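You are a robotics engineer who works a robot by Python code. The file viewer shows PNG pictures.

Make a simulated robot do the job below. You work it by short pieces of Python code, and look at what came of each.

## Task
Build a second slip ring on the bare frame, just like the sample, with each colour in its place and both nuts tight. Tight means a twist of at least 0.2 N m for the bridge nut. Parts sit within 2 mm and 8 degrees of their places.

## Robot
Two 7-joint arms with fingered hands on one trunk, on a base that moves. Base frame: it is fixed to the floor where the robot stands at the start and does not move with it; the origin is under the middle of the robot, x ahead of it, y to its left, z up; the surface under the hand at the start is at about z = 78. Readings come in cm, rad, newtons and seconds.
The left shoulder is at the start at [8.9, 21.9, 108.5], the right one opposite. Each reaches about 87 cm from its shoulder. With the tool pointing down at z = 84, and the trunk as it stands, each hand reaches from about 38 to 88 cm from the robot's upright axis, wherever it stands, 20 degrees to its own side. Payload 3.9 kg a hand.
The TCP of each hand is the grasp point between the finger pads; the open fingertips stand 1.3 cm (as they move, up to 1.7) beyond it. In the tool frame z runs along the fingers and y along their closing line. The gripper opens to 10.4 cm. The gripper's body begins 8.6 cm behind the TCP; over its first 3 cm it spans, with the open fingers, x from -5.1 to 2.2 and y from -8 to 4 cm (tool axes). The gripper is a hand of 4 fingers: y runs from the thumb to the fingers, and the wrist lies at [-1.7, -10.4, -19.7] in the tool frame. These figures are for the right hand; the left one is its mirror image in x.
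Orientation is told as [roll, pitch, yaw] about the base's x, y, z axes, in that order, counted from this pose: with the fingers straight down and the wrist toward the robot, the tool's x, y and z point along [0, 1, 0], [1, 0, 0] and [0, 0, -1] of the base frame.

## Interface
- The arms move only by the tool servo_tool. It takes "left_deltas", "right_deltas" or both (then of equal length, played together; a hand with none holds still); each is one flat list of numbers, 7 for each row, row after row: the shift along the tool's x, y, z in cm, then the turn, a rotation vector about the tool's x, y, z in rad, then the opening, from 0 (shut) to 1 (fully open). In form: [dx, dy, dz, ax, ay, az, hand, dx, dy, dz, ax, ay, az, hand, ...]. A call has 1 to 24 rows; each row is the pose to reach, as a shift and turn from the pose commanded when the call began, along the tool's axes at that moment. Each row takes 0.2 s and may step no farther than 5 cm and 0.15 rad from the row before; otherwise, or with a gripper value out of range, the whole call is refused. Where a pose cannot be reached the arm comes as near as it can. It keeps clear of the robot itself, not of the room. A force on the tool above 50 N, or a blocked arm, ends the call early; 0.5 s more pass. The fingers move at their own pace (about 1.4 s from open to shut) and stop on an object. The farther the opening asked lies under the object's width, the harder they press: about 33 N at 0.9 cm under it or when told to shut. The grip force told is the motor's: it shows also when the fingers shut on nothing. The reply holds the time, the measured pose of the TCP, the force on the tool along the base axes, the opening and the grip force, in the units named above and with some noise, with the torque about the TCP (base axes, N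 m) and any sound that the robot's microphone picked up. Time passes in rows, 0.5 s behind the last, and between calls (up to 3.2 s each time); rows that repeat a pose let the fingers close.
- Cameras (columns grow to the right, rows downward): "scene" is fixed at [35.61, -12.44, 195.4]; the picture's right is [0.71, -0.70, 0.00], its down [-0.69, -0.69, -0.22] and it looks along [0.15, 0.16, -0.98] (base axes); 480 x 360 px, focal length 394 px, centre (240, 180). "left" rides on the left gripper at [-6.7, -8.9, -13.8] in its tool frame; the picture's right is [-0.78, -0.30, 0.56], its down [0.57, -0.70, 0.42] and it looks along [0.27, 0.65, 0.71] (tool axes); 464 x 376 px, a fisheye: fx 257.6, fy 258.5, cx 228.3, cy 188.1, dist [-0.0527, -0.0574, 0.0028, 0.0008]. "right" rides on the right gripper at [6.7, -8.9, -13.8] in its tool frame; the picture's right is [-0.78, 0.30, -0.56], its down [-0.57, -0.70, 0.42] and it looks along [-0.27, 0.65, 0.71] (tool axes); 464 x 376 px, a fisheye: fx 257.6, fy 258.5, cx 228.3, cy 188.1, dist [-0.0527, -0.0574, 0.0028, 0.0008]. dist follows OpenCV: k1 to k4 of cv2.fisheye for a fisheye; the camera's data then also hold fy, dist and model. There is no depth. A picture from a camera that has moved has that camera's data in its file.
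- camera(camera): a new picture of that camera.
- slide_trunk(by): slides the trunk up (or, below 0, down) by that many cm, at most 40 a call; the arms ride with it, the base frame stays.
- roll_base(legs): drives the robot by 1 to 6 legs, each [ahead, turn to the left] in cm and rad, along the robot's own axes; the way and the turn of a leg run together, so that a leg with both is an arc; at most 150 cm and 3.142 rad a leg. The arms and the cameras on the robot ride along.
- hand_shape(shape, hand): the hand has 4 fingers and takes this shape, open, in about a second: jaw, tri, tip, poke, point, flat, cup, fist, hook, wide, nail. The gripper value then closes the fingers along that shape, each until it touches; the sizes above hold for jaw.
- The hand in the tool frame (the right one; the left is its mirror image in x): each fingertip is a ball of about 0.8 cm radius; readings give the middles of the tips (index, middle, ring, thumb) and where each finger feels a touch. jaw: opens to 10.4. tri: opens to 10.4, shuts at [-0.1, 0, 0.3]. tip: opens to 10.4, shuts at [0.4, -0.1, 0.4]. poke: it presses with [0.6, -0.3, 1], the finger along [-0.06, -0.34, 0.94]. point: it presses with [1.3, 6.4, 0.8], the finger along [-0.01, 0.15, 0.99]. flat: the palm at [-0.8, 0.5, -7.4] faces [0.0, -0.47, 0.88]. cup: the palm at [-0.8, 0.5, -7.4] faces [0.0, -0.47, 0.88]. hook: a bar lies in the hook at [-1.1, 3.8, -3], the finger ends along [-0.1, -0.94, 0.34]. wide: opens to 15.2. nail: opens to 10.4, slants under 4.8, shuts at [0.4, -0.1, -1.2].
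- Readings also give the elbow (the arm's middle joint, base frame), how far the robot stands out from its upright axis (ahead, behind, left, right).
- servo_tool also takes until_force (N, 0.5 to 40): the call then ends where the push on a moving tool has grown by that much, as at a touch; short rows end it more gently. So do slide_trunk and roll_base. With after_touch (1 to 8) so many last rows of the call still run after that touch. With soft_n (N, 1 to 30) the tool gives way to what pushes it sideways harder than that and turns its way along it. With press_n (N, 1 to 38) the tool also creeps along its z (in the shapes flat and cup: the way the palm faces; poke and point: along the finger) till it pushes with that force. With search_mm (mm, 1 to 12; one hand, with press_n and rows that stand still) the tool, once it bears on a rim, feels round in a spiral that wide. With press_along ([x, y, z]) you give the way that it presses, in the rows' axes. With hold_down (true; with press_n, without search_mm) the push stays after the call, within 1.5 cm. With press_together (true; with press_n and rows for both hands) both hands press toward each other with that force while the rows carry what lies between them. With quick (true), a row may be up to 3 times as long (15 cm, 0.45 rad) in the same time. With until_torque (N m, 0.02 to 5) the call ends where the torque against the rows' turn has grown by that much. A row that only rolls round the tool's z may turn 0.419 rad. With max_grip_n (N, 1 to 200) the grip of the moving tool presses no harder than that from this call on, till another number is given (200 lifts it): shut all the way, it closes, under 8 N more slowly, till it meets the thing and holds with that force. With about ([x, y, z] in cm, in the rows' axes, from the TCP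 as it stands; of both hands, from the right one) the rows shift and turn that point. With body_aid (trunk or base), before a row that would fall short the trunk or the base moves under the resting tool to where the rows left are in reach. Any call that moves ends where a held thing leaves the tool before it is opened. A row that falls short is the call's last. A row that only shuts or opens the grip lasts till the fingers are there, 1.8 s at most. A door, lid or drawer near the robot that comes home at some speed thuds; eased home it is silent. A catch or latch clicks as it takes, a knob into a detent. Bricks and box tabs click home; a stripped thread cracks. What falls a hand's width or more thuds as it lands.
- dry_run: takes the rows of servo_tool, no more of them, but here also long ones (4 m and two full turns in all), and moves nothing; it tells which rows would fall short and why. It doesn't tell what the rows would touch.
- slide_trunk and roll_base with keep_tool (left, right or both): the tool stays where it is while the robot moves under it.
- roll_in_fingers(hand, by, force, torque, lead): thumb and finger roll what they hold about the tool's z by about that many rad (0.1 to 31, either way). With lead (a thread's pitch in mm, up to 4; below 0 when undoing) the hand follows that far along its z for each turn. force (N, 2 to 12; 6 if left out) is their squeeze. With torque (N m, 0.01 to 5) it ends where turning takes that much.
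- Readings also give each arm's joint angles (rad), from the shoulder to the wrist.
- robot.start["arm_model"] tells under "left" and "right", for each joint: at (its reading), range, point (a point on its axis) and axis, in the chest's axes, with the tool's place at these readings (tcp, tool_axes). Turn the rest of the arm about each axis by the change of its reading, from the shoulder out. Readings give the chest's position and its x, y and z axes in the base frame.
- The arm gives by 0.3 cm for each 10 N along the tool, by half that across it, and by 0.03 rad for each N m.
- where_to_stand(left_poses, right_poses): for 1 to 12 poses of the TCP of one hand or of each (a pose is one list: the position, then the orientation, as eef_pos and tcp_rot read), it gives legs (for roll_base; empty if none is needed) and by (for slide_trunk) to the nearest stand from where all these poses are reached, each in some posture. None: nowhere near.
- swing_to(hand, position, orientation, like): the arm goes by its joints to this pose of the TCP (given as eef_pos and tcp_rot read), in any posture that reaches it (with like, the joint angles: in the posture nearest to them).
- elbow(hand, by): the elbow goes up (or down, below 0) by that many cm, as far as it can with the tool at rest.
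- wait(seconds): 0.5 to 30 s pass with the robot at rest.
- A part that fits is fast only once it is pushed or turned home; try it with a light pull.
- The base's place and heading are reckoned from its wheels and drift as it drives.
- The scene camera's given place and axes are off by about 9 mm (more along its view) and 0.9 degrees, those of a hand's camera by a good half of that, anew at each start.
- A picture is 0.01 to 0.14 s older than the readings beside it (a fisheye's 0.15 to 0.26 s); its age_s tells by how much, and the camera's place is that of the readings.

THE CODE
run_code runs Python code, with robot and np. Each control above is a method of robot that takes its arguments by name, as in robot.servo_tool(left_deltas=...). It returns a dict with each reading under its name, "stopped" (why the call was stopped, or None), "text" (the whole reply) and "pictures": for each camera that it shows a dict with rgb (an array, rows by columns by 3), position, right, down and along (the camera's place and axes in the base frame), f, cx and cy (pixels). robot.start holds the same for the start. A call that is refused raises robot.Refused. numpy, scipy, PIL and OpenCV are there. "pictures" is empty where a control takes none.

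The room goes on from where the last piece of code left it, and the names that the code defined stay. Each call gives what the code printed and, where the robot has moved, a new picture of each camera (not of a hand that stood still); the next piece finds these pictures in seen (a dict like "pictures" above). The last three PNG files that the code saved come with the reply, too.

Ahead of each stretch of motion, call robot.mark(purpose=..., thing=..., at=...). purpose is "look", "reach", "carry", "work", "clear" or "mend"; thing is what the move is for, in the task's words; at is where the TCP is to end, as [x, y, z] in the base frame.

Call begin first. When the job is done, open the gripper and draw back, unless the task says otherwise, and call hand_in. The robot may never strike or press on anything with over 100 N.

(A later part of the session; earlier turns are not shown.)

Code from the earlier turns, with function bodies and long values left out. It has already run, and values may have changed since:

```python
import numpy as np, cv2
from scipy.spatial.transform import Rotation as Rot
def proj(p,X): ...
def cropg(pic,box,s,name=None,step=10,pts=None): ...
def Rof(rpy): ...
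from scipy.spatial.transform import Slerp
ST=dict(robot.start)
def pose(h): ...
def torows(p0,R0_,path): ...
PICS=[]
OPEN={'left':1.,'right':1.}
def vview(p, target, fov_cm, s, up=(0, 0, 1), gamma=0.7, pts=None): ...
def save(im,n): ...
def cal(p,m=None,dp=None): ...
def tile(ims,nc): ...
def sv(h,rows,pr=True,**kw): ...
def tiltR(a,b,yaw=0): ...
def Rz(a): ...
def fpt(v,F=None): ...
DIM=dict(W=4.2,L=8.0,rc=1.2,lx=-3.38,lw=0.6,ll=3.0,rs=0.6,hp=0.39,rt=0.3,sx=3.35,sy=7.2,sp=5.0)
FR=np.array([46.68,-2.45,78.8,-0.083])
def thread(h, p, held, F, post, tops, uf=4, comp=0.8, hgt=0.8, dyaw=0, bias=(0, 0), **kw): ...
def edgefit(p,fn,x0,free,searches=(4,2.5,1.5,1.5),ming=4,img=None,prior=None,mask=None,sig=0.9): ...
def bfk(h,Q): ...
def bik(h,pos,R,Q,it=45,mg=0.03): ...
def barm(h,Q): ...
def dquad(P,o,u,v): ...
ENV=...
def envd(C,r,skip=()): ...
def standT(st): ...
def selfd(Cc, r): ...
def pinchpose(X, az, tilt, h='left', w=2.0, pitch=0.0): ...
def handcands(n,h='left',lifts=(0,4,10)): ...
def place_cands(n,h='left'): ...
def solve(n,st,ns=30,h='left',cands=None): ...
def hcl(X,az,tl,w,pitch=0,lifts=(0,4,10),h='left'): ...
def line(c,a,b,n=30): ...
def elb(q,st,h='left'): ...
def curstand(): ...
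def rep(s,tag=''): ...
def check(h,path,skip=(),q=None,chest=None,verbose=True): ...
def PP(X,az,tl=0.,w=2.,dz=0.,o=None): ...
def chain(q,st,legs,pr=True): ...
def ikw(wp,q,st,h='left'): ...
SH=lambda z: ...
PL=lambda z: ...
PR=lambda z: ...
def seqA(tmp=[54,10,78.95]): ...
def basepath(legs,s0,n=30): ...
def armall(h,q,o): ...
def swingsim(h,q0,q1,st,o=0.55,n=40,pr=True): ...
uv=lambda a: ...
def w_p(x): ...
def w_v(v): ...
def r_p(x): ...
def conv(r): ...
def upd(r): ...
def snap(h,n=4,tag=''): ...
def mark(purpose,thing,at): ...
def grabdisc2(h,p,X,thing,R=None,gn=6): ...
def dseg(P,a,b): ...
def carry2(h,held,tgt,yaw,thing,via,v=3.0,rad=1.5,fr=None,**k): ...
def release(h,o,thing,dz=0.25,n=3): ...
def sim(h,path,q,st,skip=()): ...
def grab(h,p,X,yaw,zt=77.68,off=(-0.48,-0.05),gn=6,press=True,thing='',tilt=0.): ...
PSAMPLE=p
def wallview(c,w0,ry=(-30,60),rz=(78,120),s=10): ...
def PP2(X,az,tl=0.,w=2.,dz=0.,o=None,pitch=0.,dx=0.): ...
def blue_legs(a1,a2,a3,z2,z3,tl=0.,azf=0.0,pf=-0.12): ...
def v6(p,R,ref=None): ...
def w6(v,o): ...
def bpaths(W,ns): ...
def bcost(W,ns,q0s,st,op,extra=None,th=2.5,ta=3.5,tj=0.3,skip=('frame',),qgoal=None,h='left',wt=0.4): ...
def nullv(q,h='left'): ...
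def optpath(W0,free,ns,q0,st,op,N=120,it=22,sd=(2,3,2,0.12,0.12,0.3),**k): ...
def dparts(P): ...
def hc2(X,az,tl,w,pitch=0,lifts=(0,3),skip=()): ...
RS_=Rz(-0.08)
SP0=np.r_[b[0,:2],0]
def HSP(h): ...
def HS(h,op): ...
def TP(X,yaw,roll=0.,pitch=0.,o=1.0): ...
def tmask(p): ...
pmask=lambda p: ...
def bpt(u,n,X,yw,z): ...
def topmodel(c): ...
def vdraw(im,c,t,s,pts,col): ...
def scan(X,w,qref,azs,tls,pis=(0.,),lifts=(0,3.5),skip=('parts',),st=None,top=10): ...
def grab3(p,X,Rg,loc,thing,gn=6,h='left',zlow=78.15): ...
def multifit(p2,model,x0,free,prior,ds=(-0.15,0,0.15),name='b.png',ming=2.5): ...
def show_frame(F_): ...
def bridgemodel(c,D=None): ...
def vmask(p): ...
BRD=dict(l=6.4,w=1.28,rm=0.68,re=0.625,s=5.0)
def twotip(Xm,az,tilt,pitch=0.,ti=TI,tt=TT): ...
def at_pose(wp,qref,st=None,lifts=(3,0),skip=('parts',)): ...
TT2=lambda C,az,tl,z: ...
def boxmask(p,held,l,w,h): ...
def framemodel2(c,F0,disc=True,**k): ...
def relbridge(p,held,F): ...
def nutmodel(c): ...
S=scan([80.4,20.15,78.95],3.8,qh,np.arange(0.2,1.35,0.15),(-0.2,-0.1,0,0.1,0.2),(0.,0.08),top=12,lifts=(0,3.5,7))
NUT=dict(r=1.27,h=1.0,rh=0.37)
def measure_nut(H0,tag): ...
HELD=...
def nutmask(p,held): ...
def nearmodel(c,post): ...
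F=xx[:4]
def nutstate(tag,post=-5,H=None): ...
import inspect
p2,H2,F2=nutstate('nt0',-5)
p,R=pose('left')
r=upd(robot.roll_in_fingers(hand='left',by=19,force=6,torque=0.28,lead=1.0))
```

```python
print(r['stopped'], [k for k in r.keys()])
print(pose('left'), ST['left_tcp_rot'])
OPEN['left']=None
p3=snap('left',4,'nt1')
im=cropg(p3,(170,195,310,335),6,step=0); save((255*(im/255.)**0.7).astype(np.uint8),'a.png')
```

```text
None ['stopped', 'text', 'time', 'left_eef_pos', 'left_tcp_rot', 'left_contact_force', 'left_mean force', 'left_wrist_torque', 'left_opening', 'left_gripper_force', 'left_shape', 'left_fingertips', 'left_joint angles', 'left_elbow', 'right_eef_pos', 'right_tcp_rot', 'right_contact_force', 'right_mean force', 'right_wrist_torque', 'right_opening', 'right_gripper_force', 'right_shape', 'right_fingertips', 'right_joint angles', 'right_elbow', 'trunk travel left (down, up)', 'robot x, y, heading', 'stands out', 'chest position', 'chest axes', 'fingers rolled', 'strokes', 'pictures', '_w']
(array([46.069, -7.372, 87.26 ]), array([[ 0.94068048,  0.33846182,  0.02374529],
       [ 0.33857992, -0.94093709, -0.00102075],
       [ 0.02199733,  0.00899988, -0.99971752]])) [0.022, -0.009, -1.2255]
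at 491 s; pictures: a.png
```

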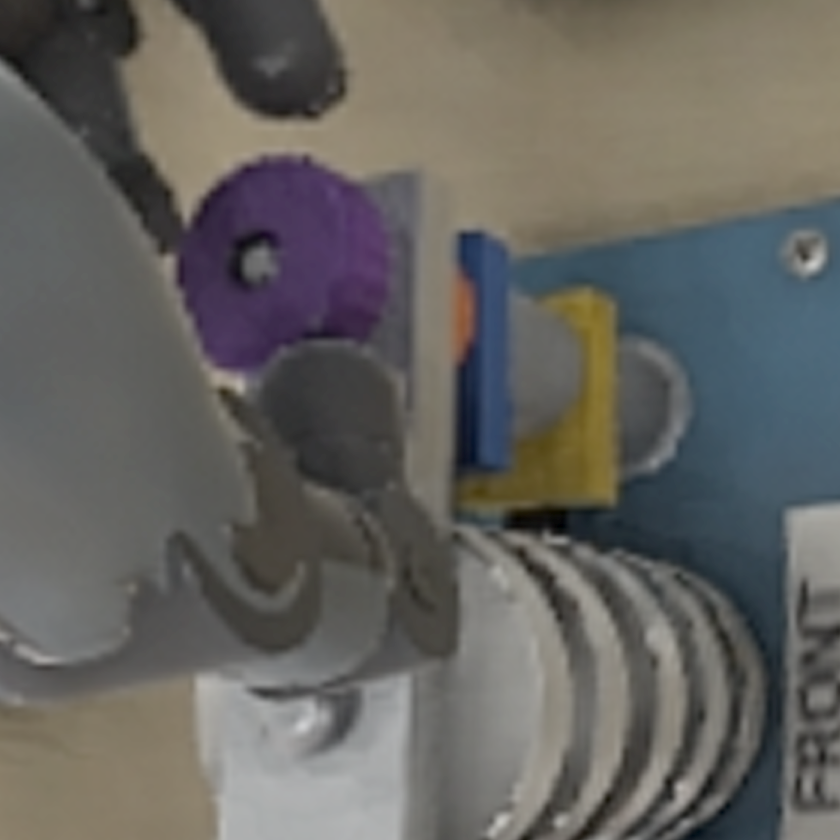

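```python
OPEN['left']=2.96/10.4
# predicted nut in tool
pred=p3['R'].T@(fpt([0,-5,9.55],np.r_[46.753,-2.07,78.851,-0.08]+np.r_[p3['pos']-p3['read']-(p2['pos']-p2['read']),0])-p3['pos']); print('pred',pred.round(2), 'pos-read',(p3['pos']-p3['read']).round(2))
a=p3['R'].T@[0,0,1.]; print(a)
H0=np.r_[pred,0,0,-2.06]
p3,H3,F3=nutstate('nt1b',-5,H0)
print(ST['left_fingertips'], ST['left joints allow a turn about the tool\'s z of'])
```

```text
pred [ 0.46 -0.15 -1.11] pos-read [ 0.11  0.08 -0.01]
[ 0.02545209  0.01079011 -0.99961781]
held [ 0.362  0.107 -1.102  0.01  -0.047 -2.06 ] rms 0.35 inl 0.87
frame [46.781 -2.195 78.908 -0.08   0.031 -0.039] 83 | nut top [ 0.15 -5.08  9.46] axis [0.019 0.009 1.   ]
[[-0.94, 2.26, -1.28], [1.06, -0.34, -4.67], [2.94, -0.66, -5.38], [-0.04, -2.27, -1.29]] [1.745, -3.84]
at 491 s; pictures: b.png, a.png
```

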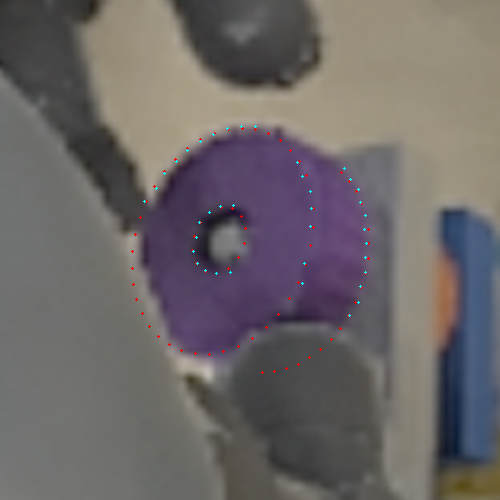

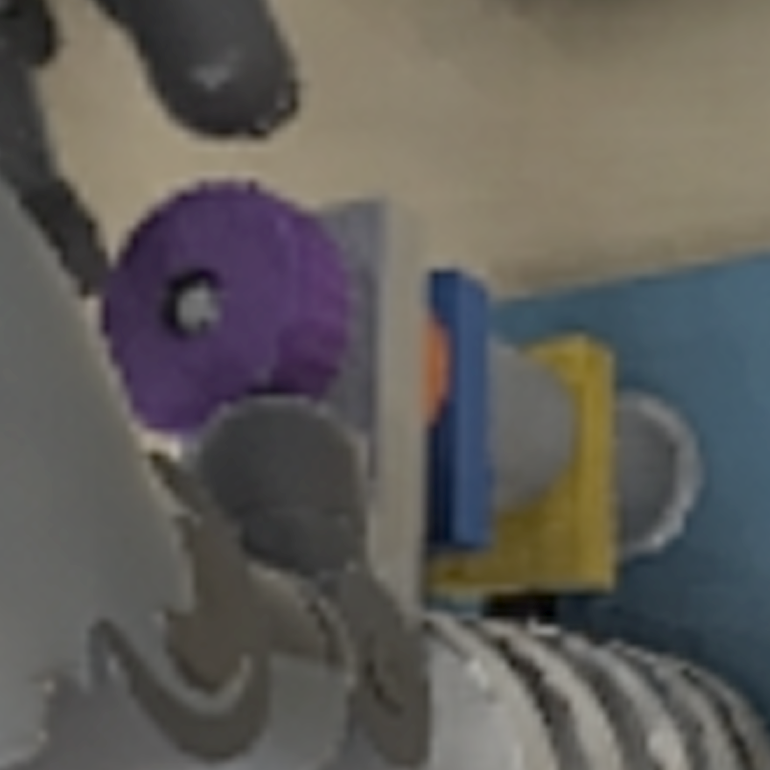

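```python
NC=np.array([-0.40,-0.06,-1.66])   # nut top centre in the tool when pinched
top3=0.5*(p3['pos']+p3['R']@H3[:3])+0.5*fpt([0,-5,9.5],F3); print(top3.round(2))
def nutpose(top,yaw,NC=NC):
    R=Rof([0,0,yaw]); return top-R@NC,R
for y in (-1.6,-1.2,-0.8,-0.4,0,0.4,0.8,1.2,1.6):
    ys=np.linspace(-1.2255,y,12); path=[(*nutpose(top3,a),0.35) for a in ys]
    s=sim('left',path,np.array(ST['left_joint angles']),curstand(),('frame',))
    print(y,'err %.2f jm %.2f'%(s['err'],s['jm']),s['q'].round(2),min(s['hand'].items(),key=lambda a:a[1]),min(s['arm'].items(),key=lambda a:a[1]))
```

```text
[46.46 -7.23 88.39]
-1.6 err 0.00 jm 0.32 [ 0.34  2.04 -1.    2.07 -2.04  0.23 -2.31] ('posts', np.float64(1.4224037045304985)) ('frame', np.float64(13.253263385603317))
-1.2 err 0.00 jm 0.32 [ 0.43  1.99 -1.    2.2  -2.38  0.65 -1.63] ('posts', np.float64(1.445883461943422)) ('frame', np.float64(13.293437772935002))
-0.8 err 0.00 jm 0.30 [ 0.48  1.87 -0.96  2.21 -2.36  1.04 -1.33] ('posts', np.float64(1.3797642300567179)) ('frame', np.float64(13.293437772935002))
-0.4 err 0.00 jm 0.30 [ 0.52  1.72 -0.93  2.14 -2.29  1.38 -1.07] ('posts', np.float64(1.3194238680595154)) ('frame', np.float64(13.293437772935002))
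0 err 0.00 jm 0.30 [ 0.56  1.57 -0.91  2.02 -2.19  1.65 -0.82] ('posts', np.float64(1.275113477937003)) ('frame', np.float64(13.293437772935002))
0.4 err 0.00 jm 0.17 [ 0.59  1.45 -0.88  1.85 -2.06  1.83 -0.56] ('posts', np.float64(1.2548226001973481)) ('frame', np.float64(13.293437772935002))
0.8 err 0.00 jm 0.07 [ 0.59  1.36 -0.83  1.68 -1.92  1.94 -0.29] ('posts', np.float64(1.254388763706645)) ('card', np.float64(12.947523742643213))
1.2 err 0.00 jm 0.02 [ 0.56  1.3  -0.77  1.52 -1.77  1.98 -0.02] ('posts', np.float64(1.254240354764467)) ('card', np.float64(12.495243436190481))
1.6 err 0.00 jm 0.02 [ 0.51  1.26 -0.69  1.4  -1.61  1.97  0.27] ('posts', np.float64(1.2546184623782706)) ('card', np.float64(11.685173150452233))
at 491 s; pictures: none, as the robot has not moved
```

```python
pg,Rg=nutpose(top3,0.6)
mark('reach','nut',pg)
NC0=p3['R'].T@(top3-p3['pos']); n=13; wt=np.ones(n); wt[0]=.55; wt[-2:]=[.7,.3]; u=np.cumsum(wt)/wt.sum()
sl=Slerp([0,1],Rot.from_matrix(np.array([p3['R'],Rg]))); path=[]
for a in u:
    R=sl(min(a,1)).as_matrix(); b=min(1,a*1.8); path.append((top3-R@(NC0*(1-b)+NC*b),R,0.38))
path+=[path[-1]]*1
rows=torows(p3['pos'],p3['R'],path); A=np.array(rows).reshape(-1,7); print(np.abs(np.diff(np.r_[[0],np.linalg.norm(A[:,3:6],axis=1)])).max())
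```

```text
0.1580599067525743
at 491 s; pictures: none, as the robot has not moved
```

```python
def backturn(p,top,yaw,o=0.38,NCt=NC,hold=1):
    pg,Rg=nutpose(top,yaw,NCt); NC0=p['R'].T@(top-p['pos']); ang=Rot.from_matrix(Rg@p['R'].T).magnitude()
    n=max(4,int(np.ceil(ang/0.145+1.45))); wt=np.ones(n); wt[0]=.55; wt[-2:]=[.7,.3]; u=np.cumsum(wt)/wt.sum()
    sl=Slerp([0,1],Rot.from_matrix(np.array([p['R'],Rg]))); path=[]
    for a in u:
        R=sl(min(a,1)).as_matrix(); b=min(1,a*1.8); path.append((top-R@(NC0*(1-b)+NCt*b),R,o))
    path+=[path[-1]]*hold
    return sv('left',torows(p['pos'],p['R'],path))
r=backturn(p3,top3,0.6)
p4,H4,F4=nutstate('nt2',-5,np.r_[NC,0,0,-2.06])
```

```text
stop: None | pos [46.181, -6.94, 86.72] rot [0.006, 0.0, 0.5975] F [-0.3, -0.3, -0.1] T [-0.01, -0.01, -0.03] open 3.94 grip 0.0
   > left joints allow a turn about the tool's z of: [2.094, -3.84]
   tips [[-1.0, 2.69, -1.11], [1.06, -0.34, -4.67], [2.94, -0.66, -5.38], [0.01, -2.82, -1.21]]
held [-0.119  0.009 -1.642 -0.007  0.018 -2.06 ] rms 0.38 inl 0.85
frame [46.759 -2.045 78.856 -0.08   0.038 -0.043] 48 | nut top [ 0.04 -4.93  9.51] axis [ 0.011 -0.024  1.   ]
at 495 s; pictures: scene, left, b.png, a.png
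```

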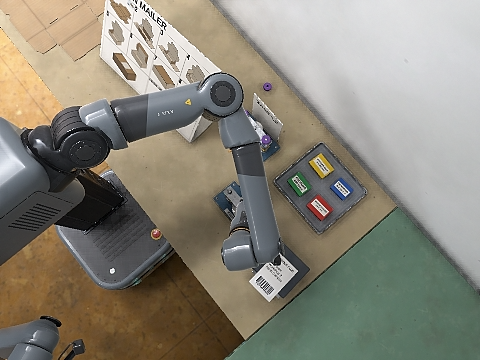

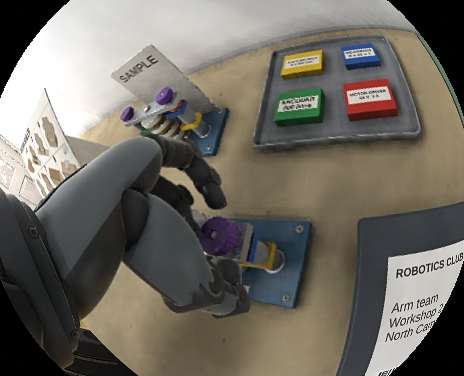

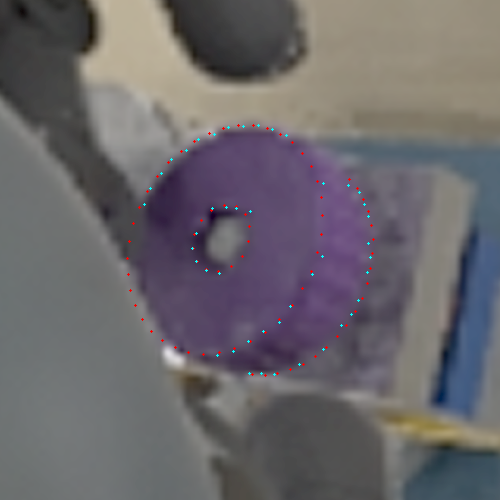

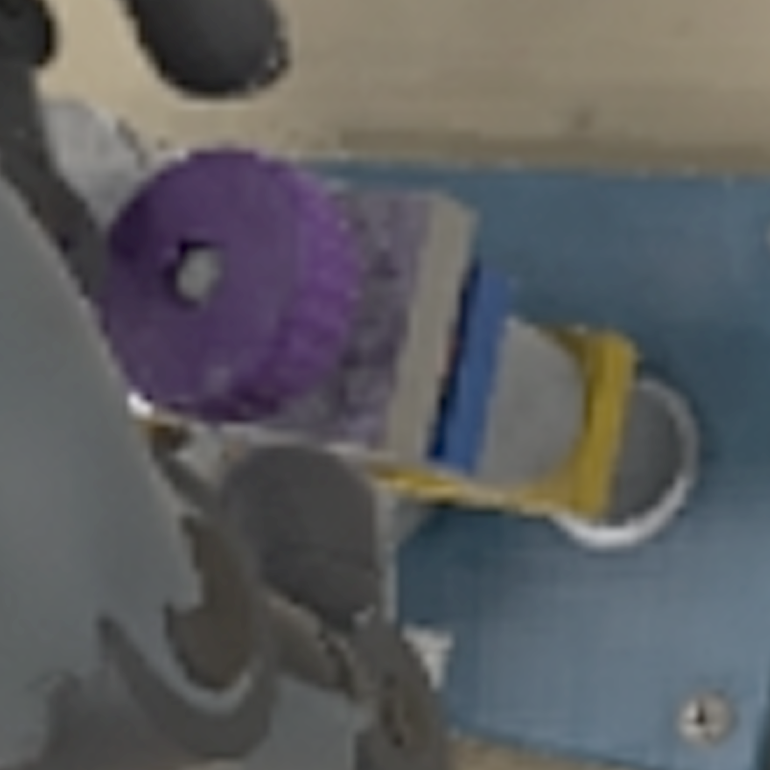

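```python
d=H4[:3]-np.array([-0.38,-0.02,-1.66]); print(d)
mark('work','nut',pose('left')[0]+pose('left')[1]@d)
r=sv('left',[*d,0,0,0,0.33]+[*d,0,0,0,0.0]*3,max_grip_n=16)
print(r.get('left_mean force'))
```

```text
[0.2614894  0.02887179 0.01794115]
stop: None | pos [46.166, -6.63, 86.6] rot [0.006, 0.0, 0.5955] F [-0.1, -2.0, 0.7] T [0.04, -0.01, -0.02] open 1.8 grip 16.0
   > left_mean force: [-0.36, -0.61, 0.1]
   > left_touch: [[-0.69, 1.03, -1.19], -, -, [-0.18, -1.28, -1.32]]
   > right_mean force: [-0.29, 0.02, -0.16]
   > left joints allow a turn about the tool's z of: [2.094, -3.665]
   tips [[-0.91, 1.41, -1.17], [1.07, -0.29, -5.45], [2.98, -0.67, -6.28], [0.11, -1.92, -1.34]]
[-0.36, -0.61, 0.1]
at 497 s; pictures: scene, left
```

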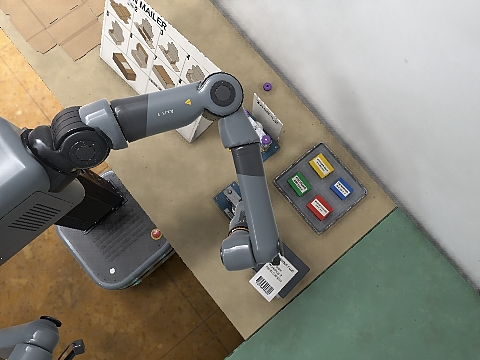

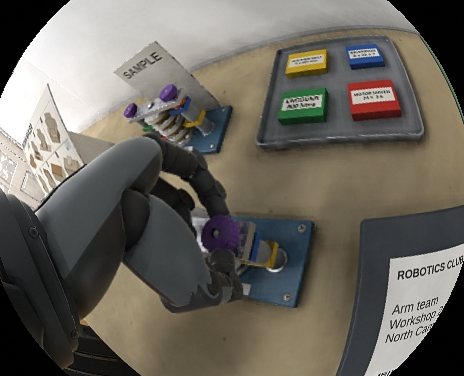

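```python
AB=[-0.45,-0.15,-1.3]
def ntq(r):
    p,R=pose('left'); F=np.array(r.get('left_mean force',r['left_contact_force'])); Fc=np.array(r['left_contact_force']); T=np.array(r['left_wrist_torque']); rr=R@np.array(AB)/100
    return T[2]-np.cross(rr,Fc)[2]
def stroke(step=0.08,n=24,ut=0.27,**kw):
    rows=[]
    for i in range(1,n+1): rows+=[0,0,0.016*step*i,0,0,step*i,0]
    y0=ST['left_tcp_rot'][2]
    r=sv('left',rows,about=AB,until_torque=ut,**kw); print('turned',round(y0-r['left_tcp_rot'][2],3),'torque about nut',round(ntq(r),3),'t',r['time']); return r
p5=snap('left',3,'nt3')
r=stroke()
```

```text
stop: None | pos [46.697, -7.261, 86.73] rot [-0.002, 0.004, -1.3255] F [-0.4, -1.6, 0.3] T [-0.03, -0.02, 0.03] open 1.79 grip 15.6
   > left_touch: [[-0.72, 0.98, -1.17], -, -, [-0.07, -1.34, -1.33]]
   > left joints allow a turn about the tool's z of: [0.175, -5.76]
   tips [[-0.91, 1.41, -1.17], [1.09, -0.22, -5.68], [3.02, -0.5, -6.36], [0.11, -1.92, -1.34]]
turned 1.921 torque about nut 0.022 t 501.9
at 502 s; pictures: scene, left
```

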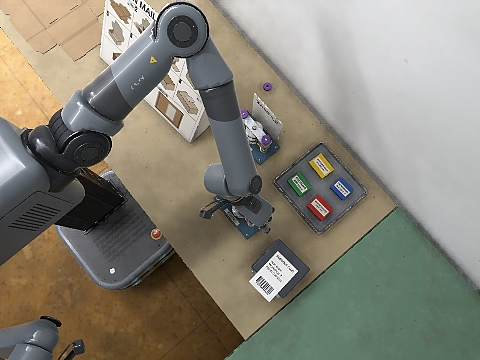

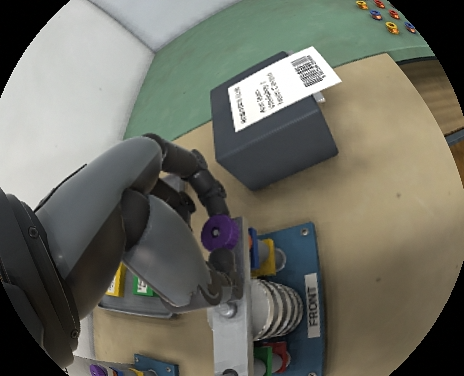

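```python
p6,H6,F6=nutstate('nt4',-5,np.r_[-0.38,-0.02,-1.62,0,0,-2.06])
a=cropg(p5,(190,205,250,265),8,step=0); b=cropg(p6,(190,205,250,265),8,step=0)
save((255*(np.concatenate([a,b],1)/255.)**0.6).astype(np.uint8),'c.png')
```

```text
held [-0.31   0.078 -1.627  0.011 -0.032 -2.06 ] rms 0.37 inl 0.87
frame [46.968 -2.209 78.943 -0.081  0.048 -0.048] 62 | nut top [-0.05 -5.22  9.37] axis [ 0.034 -0.002  0.999]
at 502 s; pictures: b.png, a.png, c.png
```

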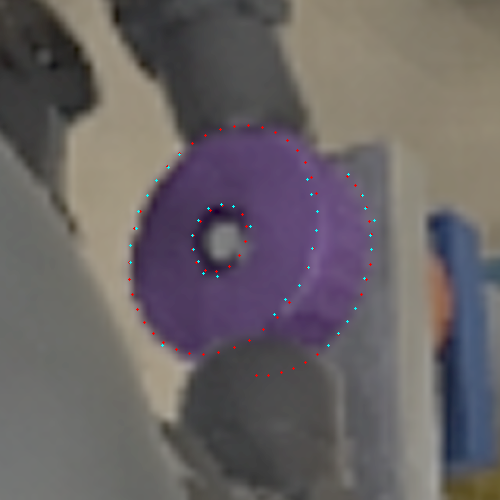

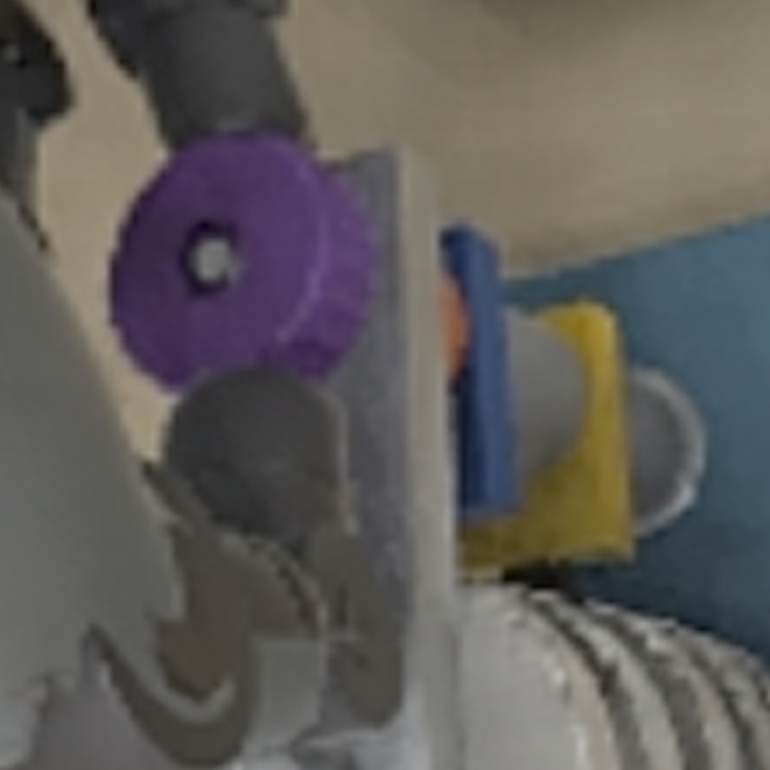

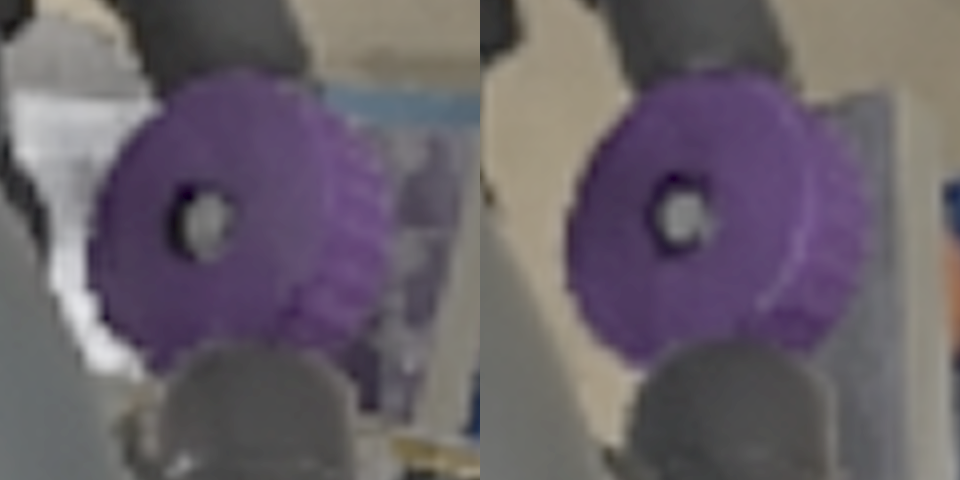

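```python
def regrip(yaw=0.9,gn=16,o=0.31,d=(0,0,0)):
    ang=yaw-ST['left_tcp_rot'][2]; n=max(3,int(np.ceil(ang/0.147+1.2))); wt=np.ones(n); wt[0]=.7; wt[-2:]=[.75,.35]; u=np.cumsum(wt)/wt.sum()
    rows=[0,0,0,0,0,0,o]; d=np.array(d,float)
    for a in u: rows+=[*(d*a),0,0,-ang*a,o]
    rows+=[*d,0,0,-ang,0]*2
    return sv('left',rows,about=AB,max_grip_n=gn)
r=regrip(0.85)
if r['left_gripper_force']>12 and 1.6<r['left_opening']<2.1 and np.linalg.norm(r['left_contact_force'])<8:
    r=stroke(0.09,24)
```

```text
stop: None | pos [46.037, -6.702, 86.81] rot [0.007, 0.001, 0.8495] F [0.9, -0.5, 0.9] T [-0.01, -0.04, 0.03] open 1.83 grip 12.5
   > left_mean force: [0.61, 0.06, 0.18]
   > left_touch: [[-0.64, 1.16, -1.19], -, -, [-0.17, -1.41, -1.23]]
   > right_mean force: [0.4, -0.42, 0.07]
   > left joints allow a turn about the tool's z of: [2.443, -2.793]
   tips [[-0.91, 1.41, -1.17], [1.1, -0.48, -5.22], [3.02, -0.71, -6.07], [0.01, -1.99, -1.21]]
stop: None | pos [46.806, -7.239, 86.61] rot [-0.007, 0.004, -1.3095] F [1.4, -2.1, 0.4] T [-0.04, 0.04, 0.04] open 1.86 grip 16.8
   > left_touch: [[-0.67, 1.14, -1.25], -, -, [-0.31, -1.36, -1.29]]
   > left joints allow a turn about the tool's z of: [0.175, -5.585]
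   tips [[-0.91, 1.41, -1.17], [1.08, -0.21, -5.82], [3.02, -0.56, -6.52], [0.01, -1.94, -1.36]]
turned 2.159 torque about nut 0.031 t 513.1
at 513 s; pictures: scene
```

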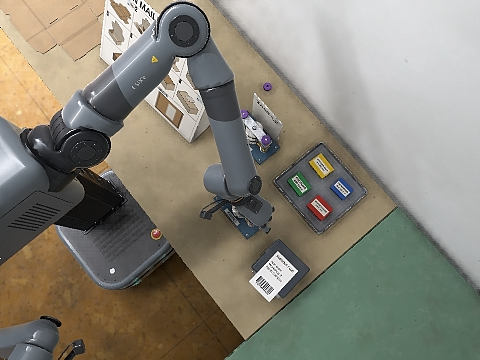

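```python
p7,H7,F7=nutstate('nt5',-5,np.r_[-0.35,0.03,-1.62,0,0,-2.06])
ims=[cropg(q,(190,205,260,265),7,step=0) for q in (p2,p6,p7)]
save((255*(np.concatenate(ims,1)/255.)**0.6).astype(np.uint8),'c.png')
```

```text
held [-0.339  0.037 -1.674 -0.013 -0.032 -2.06 ] rms 0.32 inl 0.91
frame [46.779 -2.278 78.825 -0.08   0.019 -0.041] 84 | nut top [ 0.13 -5.09  9.35] axis [0.031 0.023 0.999]
at 513 s; pictures: b.png, a.png, c.png
```

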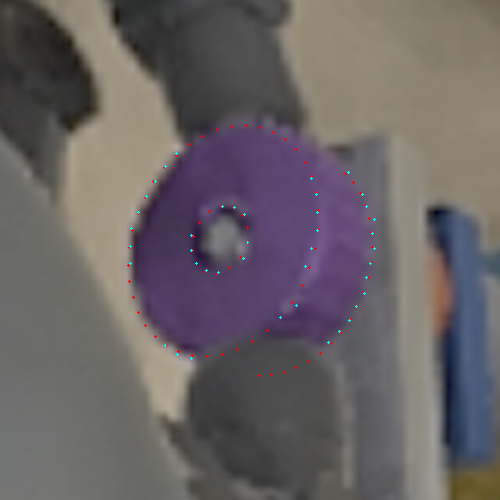

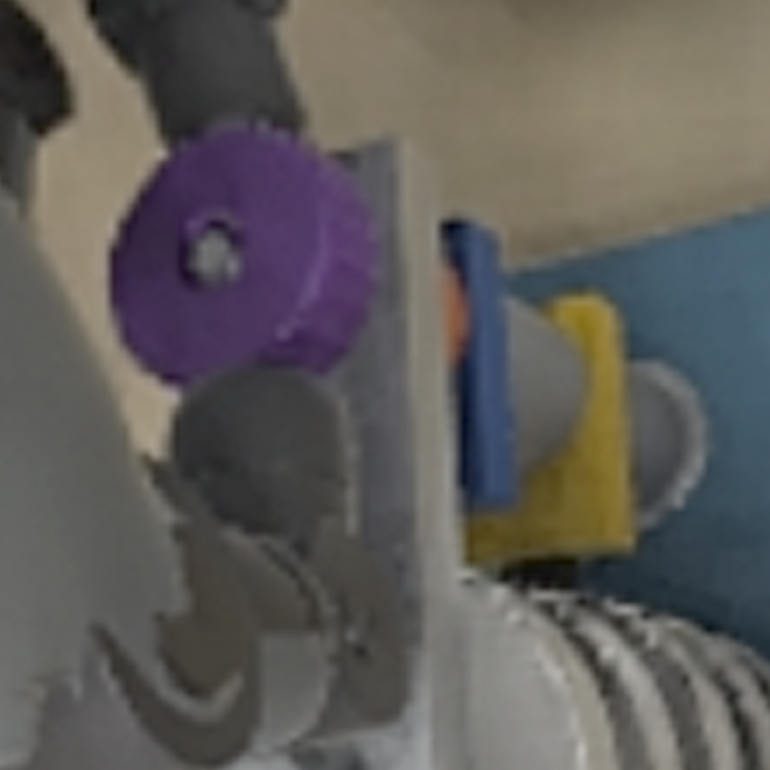

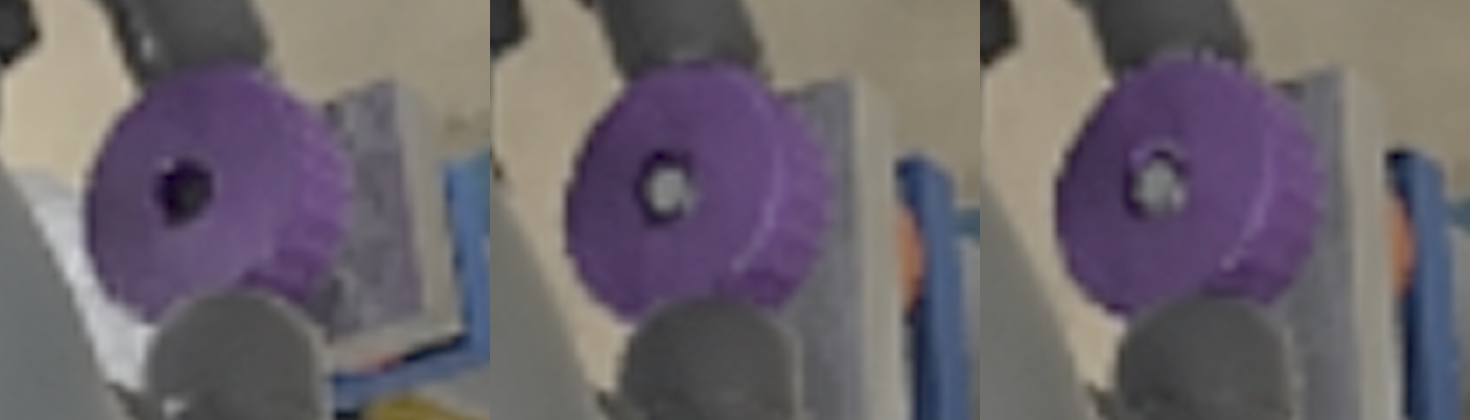

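```python
for k in range(2):
    r=regrip(0.85,d=(0,0,0.0))
    if not(r['left_gripper_force']>10 and 1.6<r['left_opening']<2.1 and np.linalg.norm(r['left_contact_force'])<8): break
    r=stroke(0.09,24)
    if r['stopped'] or ntq(r)>0.12: break
```

```text
stop: None | pos [46.119, -6.811, 86.61] rot [0.005, 0.0, 0.8505] F [1.5, -0.8, 1.1] T [0.03, 0.03, 0.0] open 1.95 grip 8.3
   > left_mean force: [0.53, -0.05, -0.35]
   > left_touch: [[-0.62, 1.1, -1.24], -, -, [-0.27, -1.43, -1.33]]
   > right_mean force: [-0.29, 0.05, 0.52]
   > left joints allow a turn about the tool's z of: [2.443, -2.793]
   tips [[-0.91, 1.65, -1.12], [1.1, -0.22, -5.15], [2.99, -0.7, -6.04], [-0.01, -2.02, -1.27]]
at 519 s; pictures: scene, left
```

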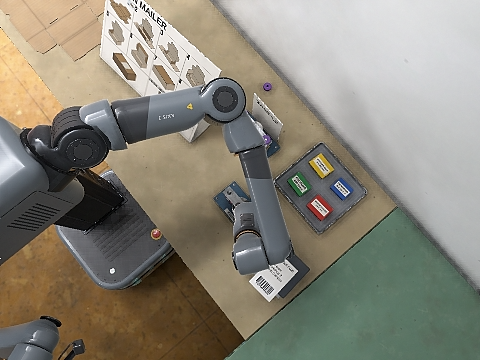

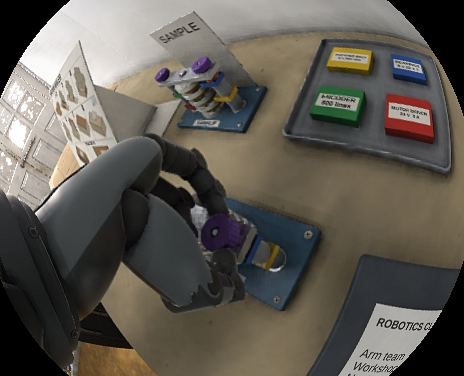

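```python
r=stroke(0.09,24)
if not(r['stopped'] or ntq(r)>0.12):
    r=regrip(0.85)
    if r['left_gripper_force']>4 and 1.6<r['left_opening']<2.2 and np.linalg.norm(r['left_contact_force'])<8:
        r=stroke(0.09,24)
```

```text
stop: None | pos [46.697, -7.251, 86.59] rot [-0.008, 0.005, -1.3095] F [0.0, -2.0, -0.4] T [0.04, 0.0, 0.03] open 1.86 grip 15.6
   > left_touch: [[-0.7, 0.97, -1.14], -, -, [-0.19, -1.44, -1.31]]
   > left joints allow a turn about the tool's z of: [0.175, -5.585]
   tips [[-0.93, 1.49, -1.26], [1.16, -0.19, -5.67], [3.08, -0.47, -6.33], [0.05, -1.87, -1.33]]
turned 2.16 torque about nut 0.021 t 524.5
stop: None | pos [46.028, -6.762, 86.78] rot [0.003, 0.001, 0.8505] F [1.3, 0.2, -0.7] T [-0.02, -0.01, -0.04] open 1.92 grip 11.6
   > left_mean force: [1.13, -0.02, -0.19]
   > left_touch: [[-0.76, 1.14, -1.25], -, -, [-0.15, -1.41, -1.37]]
   > right_mean force: [-0.47, 0.09, -0.06]
   > left joints allow a turn about the tool's z of: [2.443, -2.793]
   tips [[-0.93, 1.49, -1.26], [1.11, -0.31, -5.42], [3.03, -0.67, -6.14], [0.05, -1.87, -1.33]]
stop: None | pos [46.897, -7.267, 86.68] rot [-0.002, 0.006, -1.3075] F [1.7, -1.1, 0.3] T [0.01, 0.02, 0.05] open 1.89 grip 15.9
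   > left_touch: [[-0.64, 1.11, -1.22], -, -, [-0.15, -1.3, -1.44]]
   > left joints allow a turn about the tool's z of: [0.175, -5.585]
   tips [[-0.93, 1.49, -1.26], [1.03, -0.17, -5.7], [3.01, -0.54, -6.46], [-0.01, -1.9, -1.43]]
turned 2.158 torque about nut 0.045 t 535.9
at 536 s; pictures: scene, left
```

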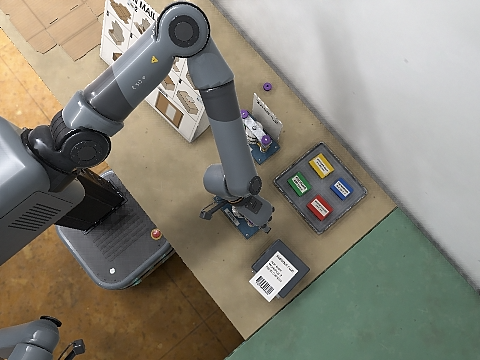

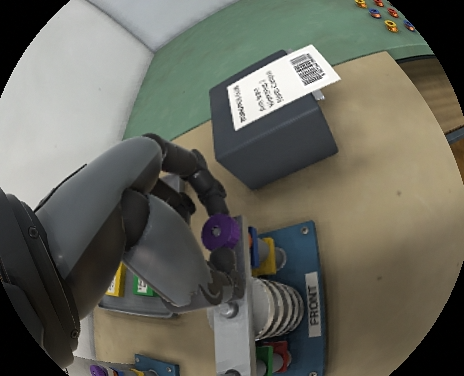

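```python
p8,H8,F8=nutstate('nt6',-5,np.r_[-0.35,0.03,-1.62,0,0,-2.06])
ims=[cropg(q,(190,205,260,265),7,step=0) for q in (p6,p7,p8)]
save((255*(np.concatenate(ims,1)/255.)**0.6).astype(np.uint8),'c.png')
print([ (i,q.get('tag')) for i,q in enumerate(PICS)][-60:])
```

```text
held [-0.345  0.048 -1.656  0.006 -0.03  -2.06 ] rms 0.34 inl 0.97
frame [46.736 -2.104 78.792 -0.079  0.018 -0.038] 86 | nut top [ 0.13 -5.13  9.33] axis [0.03 0.   1.  ]
[(82, 'held'), (83, ''), (84, 'green released'), (85, 'after base move'), (86, 'W3 hover'), (87, 'held'), (88, 'W3 over shaft'), (89, 'W3 released'), (90, 'W3 released 2'), (91, 'B1 hover'), (92, 'held'), (93, 'B1 over shaft'), (94, 'B1 released'), (95, 'blue approach'), (96, 'blue hover'), (97, 'blue down'), (98, 'blue down 2'), (99, 'held'), (100, 'blue dropped'), (101, 'point hover'), (102, 'dragged'), (103, 'pushed'), (104, 'blue hover 2'), (105, 'held'), (106, 'blue over post'), (107, 'blue released'), (108, 'W1 hover'), (109, 'W1 hover 2'), (110, 'held'), (111, 'W1 over shaft'), (112, 'W1 released'), (113, 'W1 released 2'), (114, 'G4 hover'), (115, 'held'), (116, 'G4 over post'), (117, 'G4 over post'), (118, 'G4 released'), (119, 'O1 hover'), (120, 'held'), (121, 'O1 over post'), (122, 'O1 released'), (123, 'bridge hover'), (124, 'bridge dragged'), (125, 'bridge hover 2'), (126, 'bridge lifted'), (127, 'bridge over frame'), (128, 'bridge down'), (129, 'bridge released'), (130, 'N2 hover'), (131, 'held'), (132, 'N2 over post'), (133, 'N2 on post'), (134, 'nt0'), (135, 'nt1'), (136, 'nt1b'), (137, 'nt2'), (138, 'nt3'), (139, 'nt4'), (140, 'nt5'), (141, 'nt6')]
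at 536 s; pictures: b.png, a.png, c.png
```

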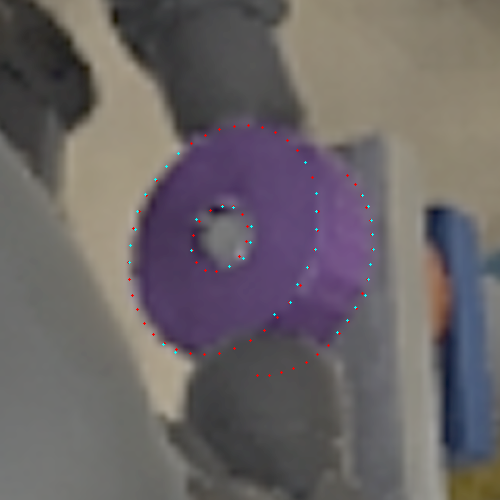

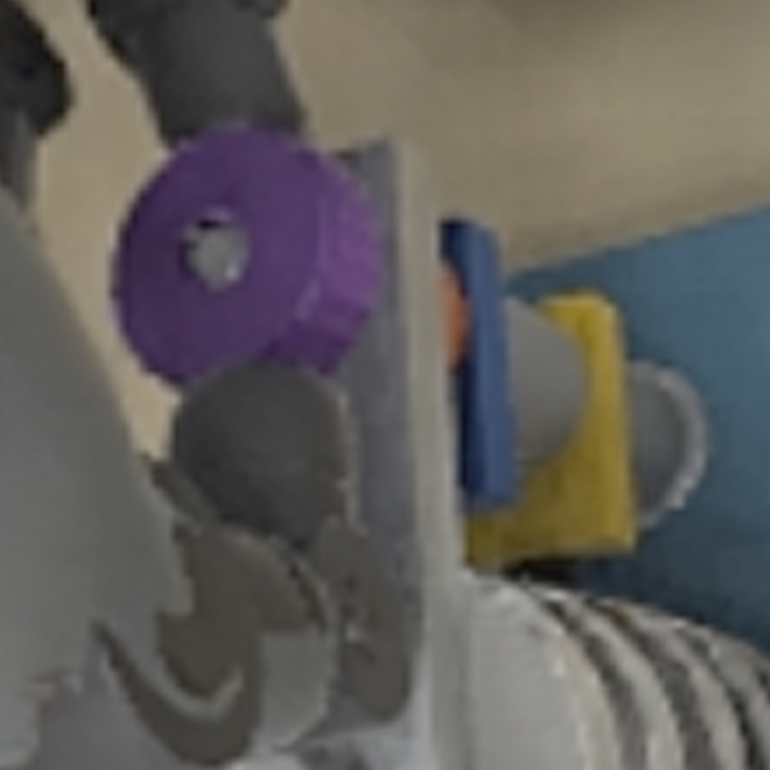

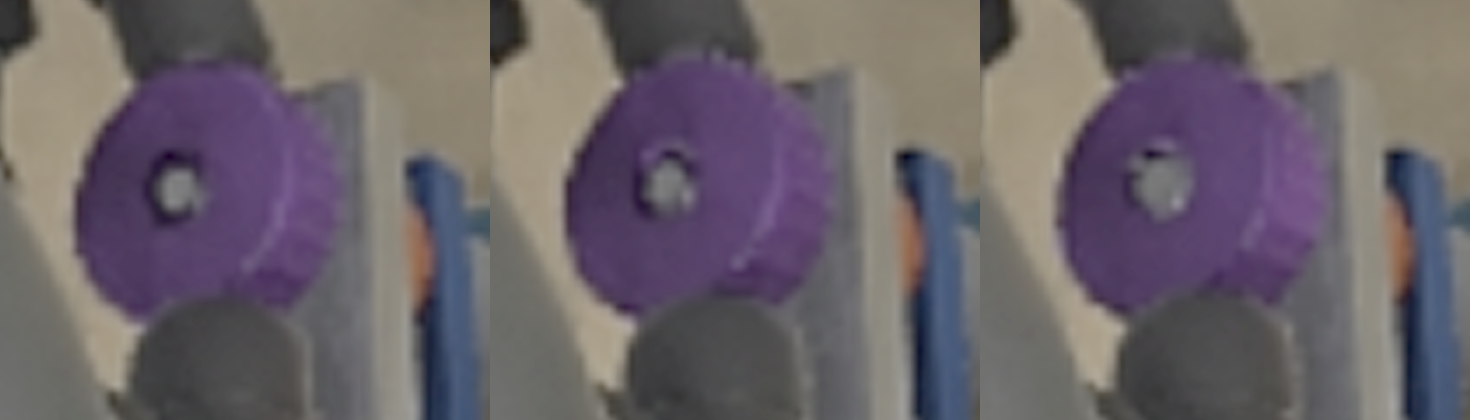

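```python
print(PSAMPLE if not isinstance(PSAMPLE,dict) else 'pic', ENV.get('sample'))
FS=np.array(PSAMPLE,float)[:4] if not isinstance(PSAMPLE,dict) else None
print({k:v for k,v in ENV.items() if 'samp' in k})
```

```text
pic <function <lambda> at 0x7f9ec9a958a0>
{'sample': <function <lambda> at 0x7f9ec9a958a0>}
at 536 s; pictures: none, as the robot has not moved
```

```python
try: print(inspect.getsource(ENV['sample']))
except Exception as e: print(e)
print(S if np.size(S)<10 else '', PSAMPLE['tag'], PSAMPLE['position'])
for n in ('FV','SH','SC','SG0','RS_','SP0'):
    v=globals()[n]; print(n,type(v), v if not isinstance(v,(dict,list)) and np.size(v)<13 else '')
```

```text
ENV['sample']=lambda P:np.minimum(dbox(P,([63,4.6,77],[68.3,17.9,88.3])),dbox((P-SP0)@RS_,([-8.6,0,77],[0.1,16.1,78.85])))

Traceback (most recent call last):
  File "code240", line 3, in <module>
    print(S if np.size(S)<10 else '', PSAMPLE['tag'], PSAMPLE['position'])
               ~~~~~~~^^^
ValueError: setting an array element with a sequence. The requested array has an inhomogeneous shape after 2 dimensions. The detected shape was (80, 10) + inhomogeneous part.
at 536 s; pictures: none, as the robot has not moved
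```

```python
print(SP0,RS_)
cS=SP0+RS_@np.array([-4.25,8.05,0]); print(cS)
L_=[]
for i,q in enumerate(PICS):
    if q.get('cam')!='left' or 'pos' not in q: continue
    for y in (-5,5):
        t=np.array([cS[0],cS[1],0])+RS_@[0,y,0]+[0,0,87.8]; c=cal(q); d=t-c['position']; D_=np.linalg.norm(d); ang=np.arccos(d@c['along']/D_)
        if ang<0.85:
            uv=proj(c,t[None])[0]
            if 10<uv[0]<454 and 10<uv[1]<366:
                px=q['rgb'][int(uv[1])-3:int(uv[1])+4,int(uv[0])-3:int(uv[0])+4].reshape(-1,3).astype(float).mean(0)
                if px[2]>px[1]*1.25 and px[0]>px[1]*1.08: L_.append((D_,i,y,round(float(np.degrees(np.arcsin(-d[2]/D_)))),q['tag'],t))
L_.sort(key=lambda a:a[0]); print([(round(a[0]),)+a[1:5] for a in L_[:30]])
ims=[vview(cal(PICS[a[1]]),a[5],(5,5),60,gamma=0.6) for a in L_[:15]]
save(tile(ims,5),'a.png')
```

```text
[69.00764248  3.25926113  0.        ] [[ 0.99680171  0.07991469  0.        ]
 [-0.07991469  0.99680171 -0.        ]
 [-0.          0.          1.        ]]
[65.41454851 11.62315232  0.        ]
Traceback (most recent call last):
  File "code241", line 12, in <module>
    if px[2]>px[1]*1.25 and px[0]>px[1]*1.08: L_.append((D_,i,y,round(float(np.degrees(np.arcsin(-d[2]/D_)))),q['tag'],t))
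                                                                                                              ~^^^^^^^
KeyError: 'tag'
at 536 s; pictures: none, as the robot has not moved
```

```python
L_=[]
for i,q in enumerate(PICS):
    if q.get('cam')!='left' or 'pos' not in q: continue
    for y in (-5,5):
        t=np.array([cS[0],cS[1],0])+RS_@[0,y,0]+[0,0,87.8]; c=cal(q); d=t-c['position']; D_=np.linalg.norm(d); ang=np.arccos(d@c['along']/D_)
        if ang<0.85:
            uv=proj(c,t[None])[0]
            if 10<uv[0]<454 and 10<uv[1]<366:
                px=q['rgb'][int(uv[1])-3:int(uv[1])+4,int(uv[0])-3:int(uv[0])+4].reshape(-1,3).astype(float).mean(0)
                if px[2]>px[1]*1.25 and px[0]>px[1]*1.08: L_.append((D_,i,y,round(float(np.degrees(np.arcsin(-d[2]/D_)))),q.get('tag'),t))
L_.sort(key=lambda a:a[0]); print([(round(a[0]),)+a[1:5] for a in L_[:30]])
ims=[vview(cal(PICS[a[1]]),a[5],(5,5),60,gamma=0.6) for a in L_[:20]]
save(tile(ims,5),'a.png')
```

```text
[(8, 92, -5, 30, 'held'), (10, 91, -5, 44, 'B1 hover'), (18, 91, 5, 23, 'B1 hover'), (22, 86, -5, 16, 'W3 hover'), (22, 63, -5, 11, 'held'), (23, 63, 5, 11, 'held'), (23, 62, -5, 19, 'G1 hover'), (24, 2, -5, 11, None), (27, 2, 5, 9, None), (30, 118, -5, 26, 'G4 released'), (31, 22, -5, 8, 'held'), (31, 23, -5, 8, 'held'), (31, 21, -5, 13, 'B2 hover'), (32, 116, -5, 34, 'G4 over post'), (32, 117, -5, 34, 'G4 over post'), (32, 22, 5, 7, 'held'), (32, 23, 5, 7, 'held'), (32, 21, 5, 13, 'B2 hover'), (33, 94, -5, 21, 'B1 released'), (33, 112, -5, 23, 'W1 released'), (33, 113, -5, 23, 'W1 released 2'), (33, 128, -5, 22, 'bridge down'), (33, 129, -5, 22, 'bridge released'), (34, 89, -5, 17, 'W3 released'), (34, 90, -5, 17, 'W3 released 2'), (34, 93, -5, 25, 'B1 over shaft'), (34, 111, -5, 24, 'W1 over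 shaft'), (35, 118, 5, 22, 'G4 released'), (36, 138, -5, 22, 'nt3'), (36, 137, -5, 22, 'nt2')]
at 536 s; pictures: a.png
```

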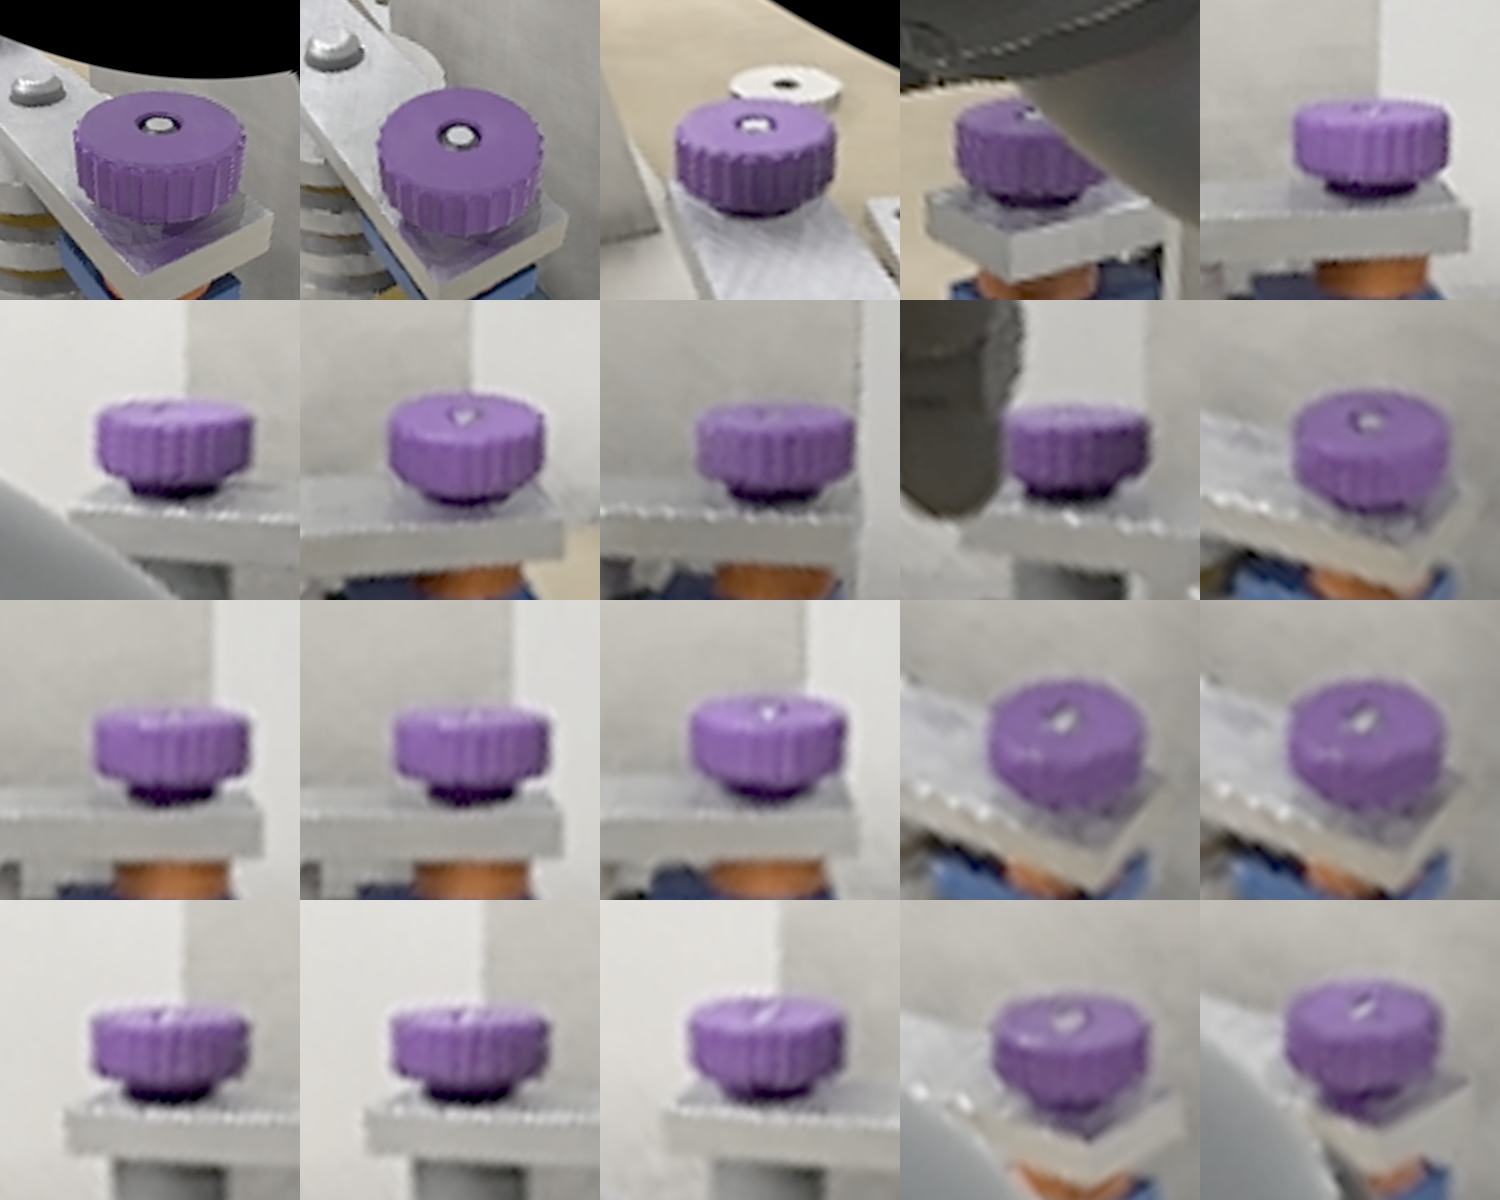

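```python
print(DIM,NUT,BRD)
p9=snap('left',16,'nt7')
t=fpt([0,-5,8.6],F8)
ims=[vview(cal(q),q['pos']+q['R']@np.array([-0.35,0.04,-1.0]),(5,5),100,gamma=0.6) for q in (p6,p7,p9)]+[vview(cal(PICS[91]),L_[1][5],(5,5),100,gamma=0.6)]
save(tile(ims,2),'a.png')
```

```text
{'W': 4.2, 'L': 8.0, 'rc': 1.2, 'lx': -3.38, 'lw': 0.6, 'll': 3.0, 'rs': 0.6, 'hp': 0.39, 'rt': 0.3, 'sx': 3.35, 'sy': 7.2, 'sp': 5.0} {'r': 1.27, 'h': 1.0, 'rh': 0.37} {'l': 6.4, 'w': 1.28, 'rm': 0.68, 're': 0.625, 's': 5.0}
at 536 s; pictures: a.png
```

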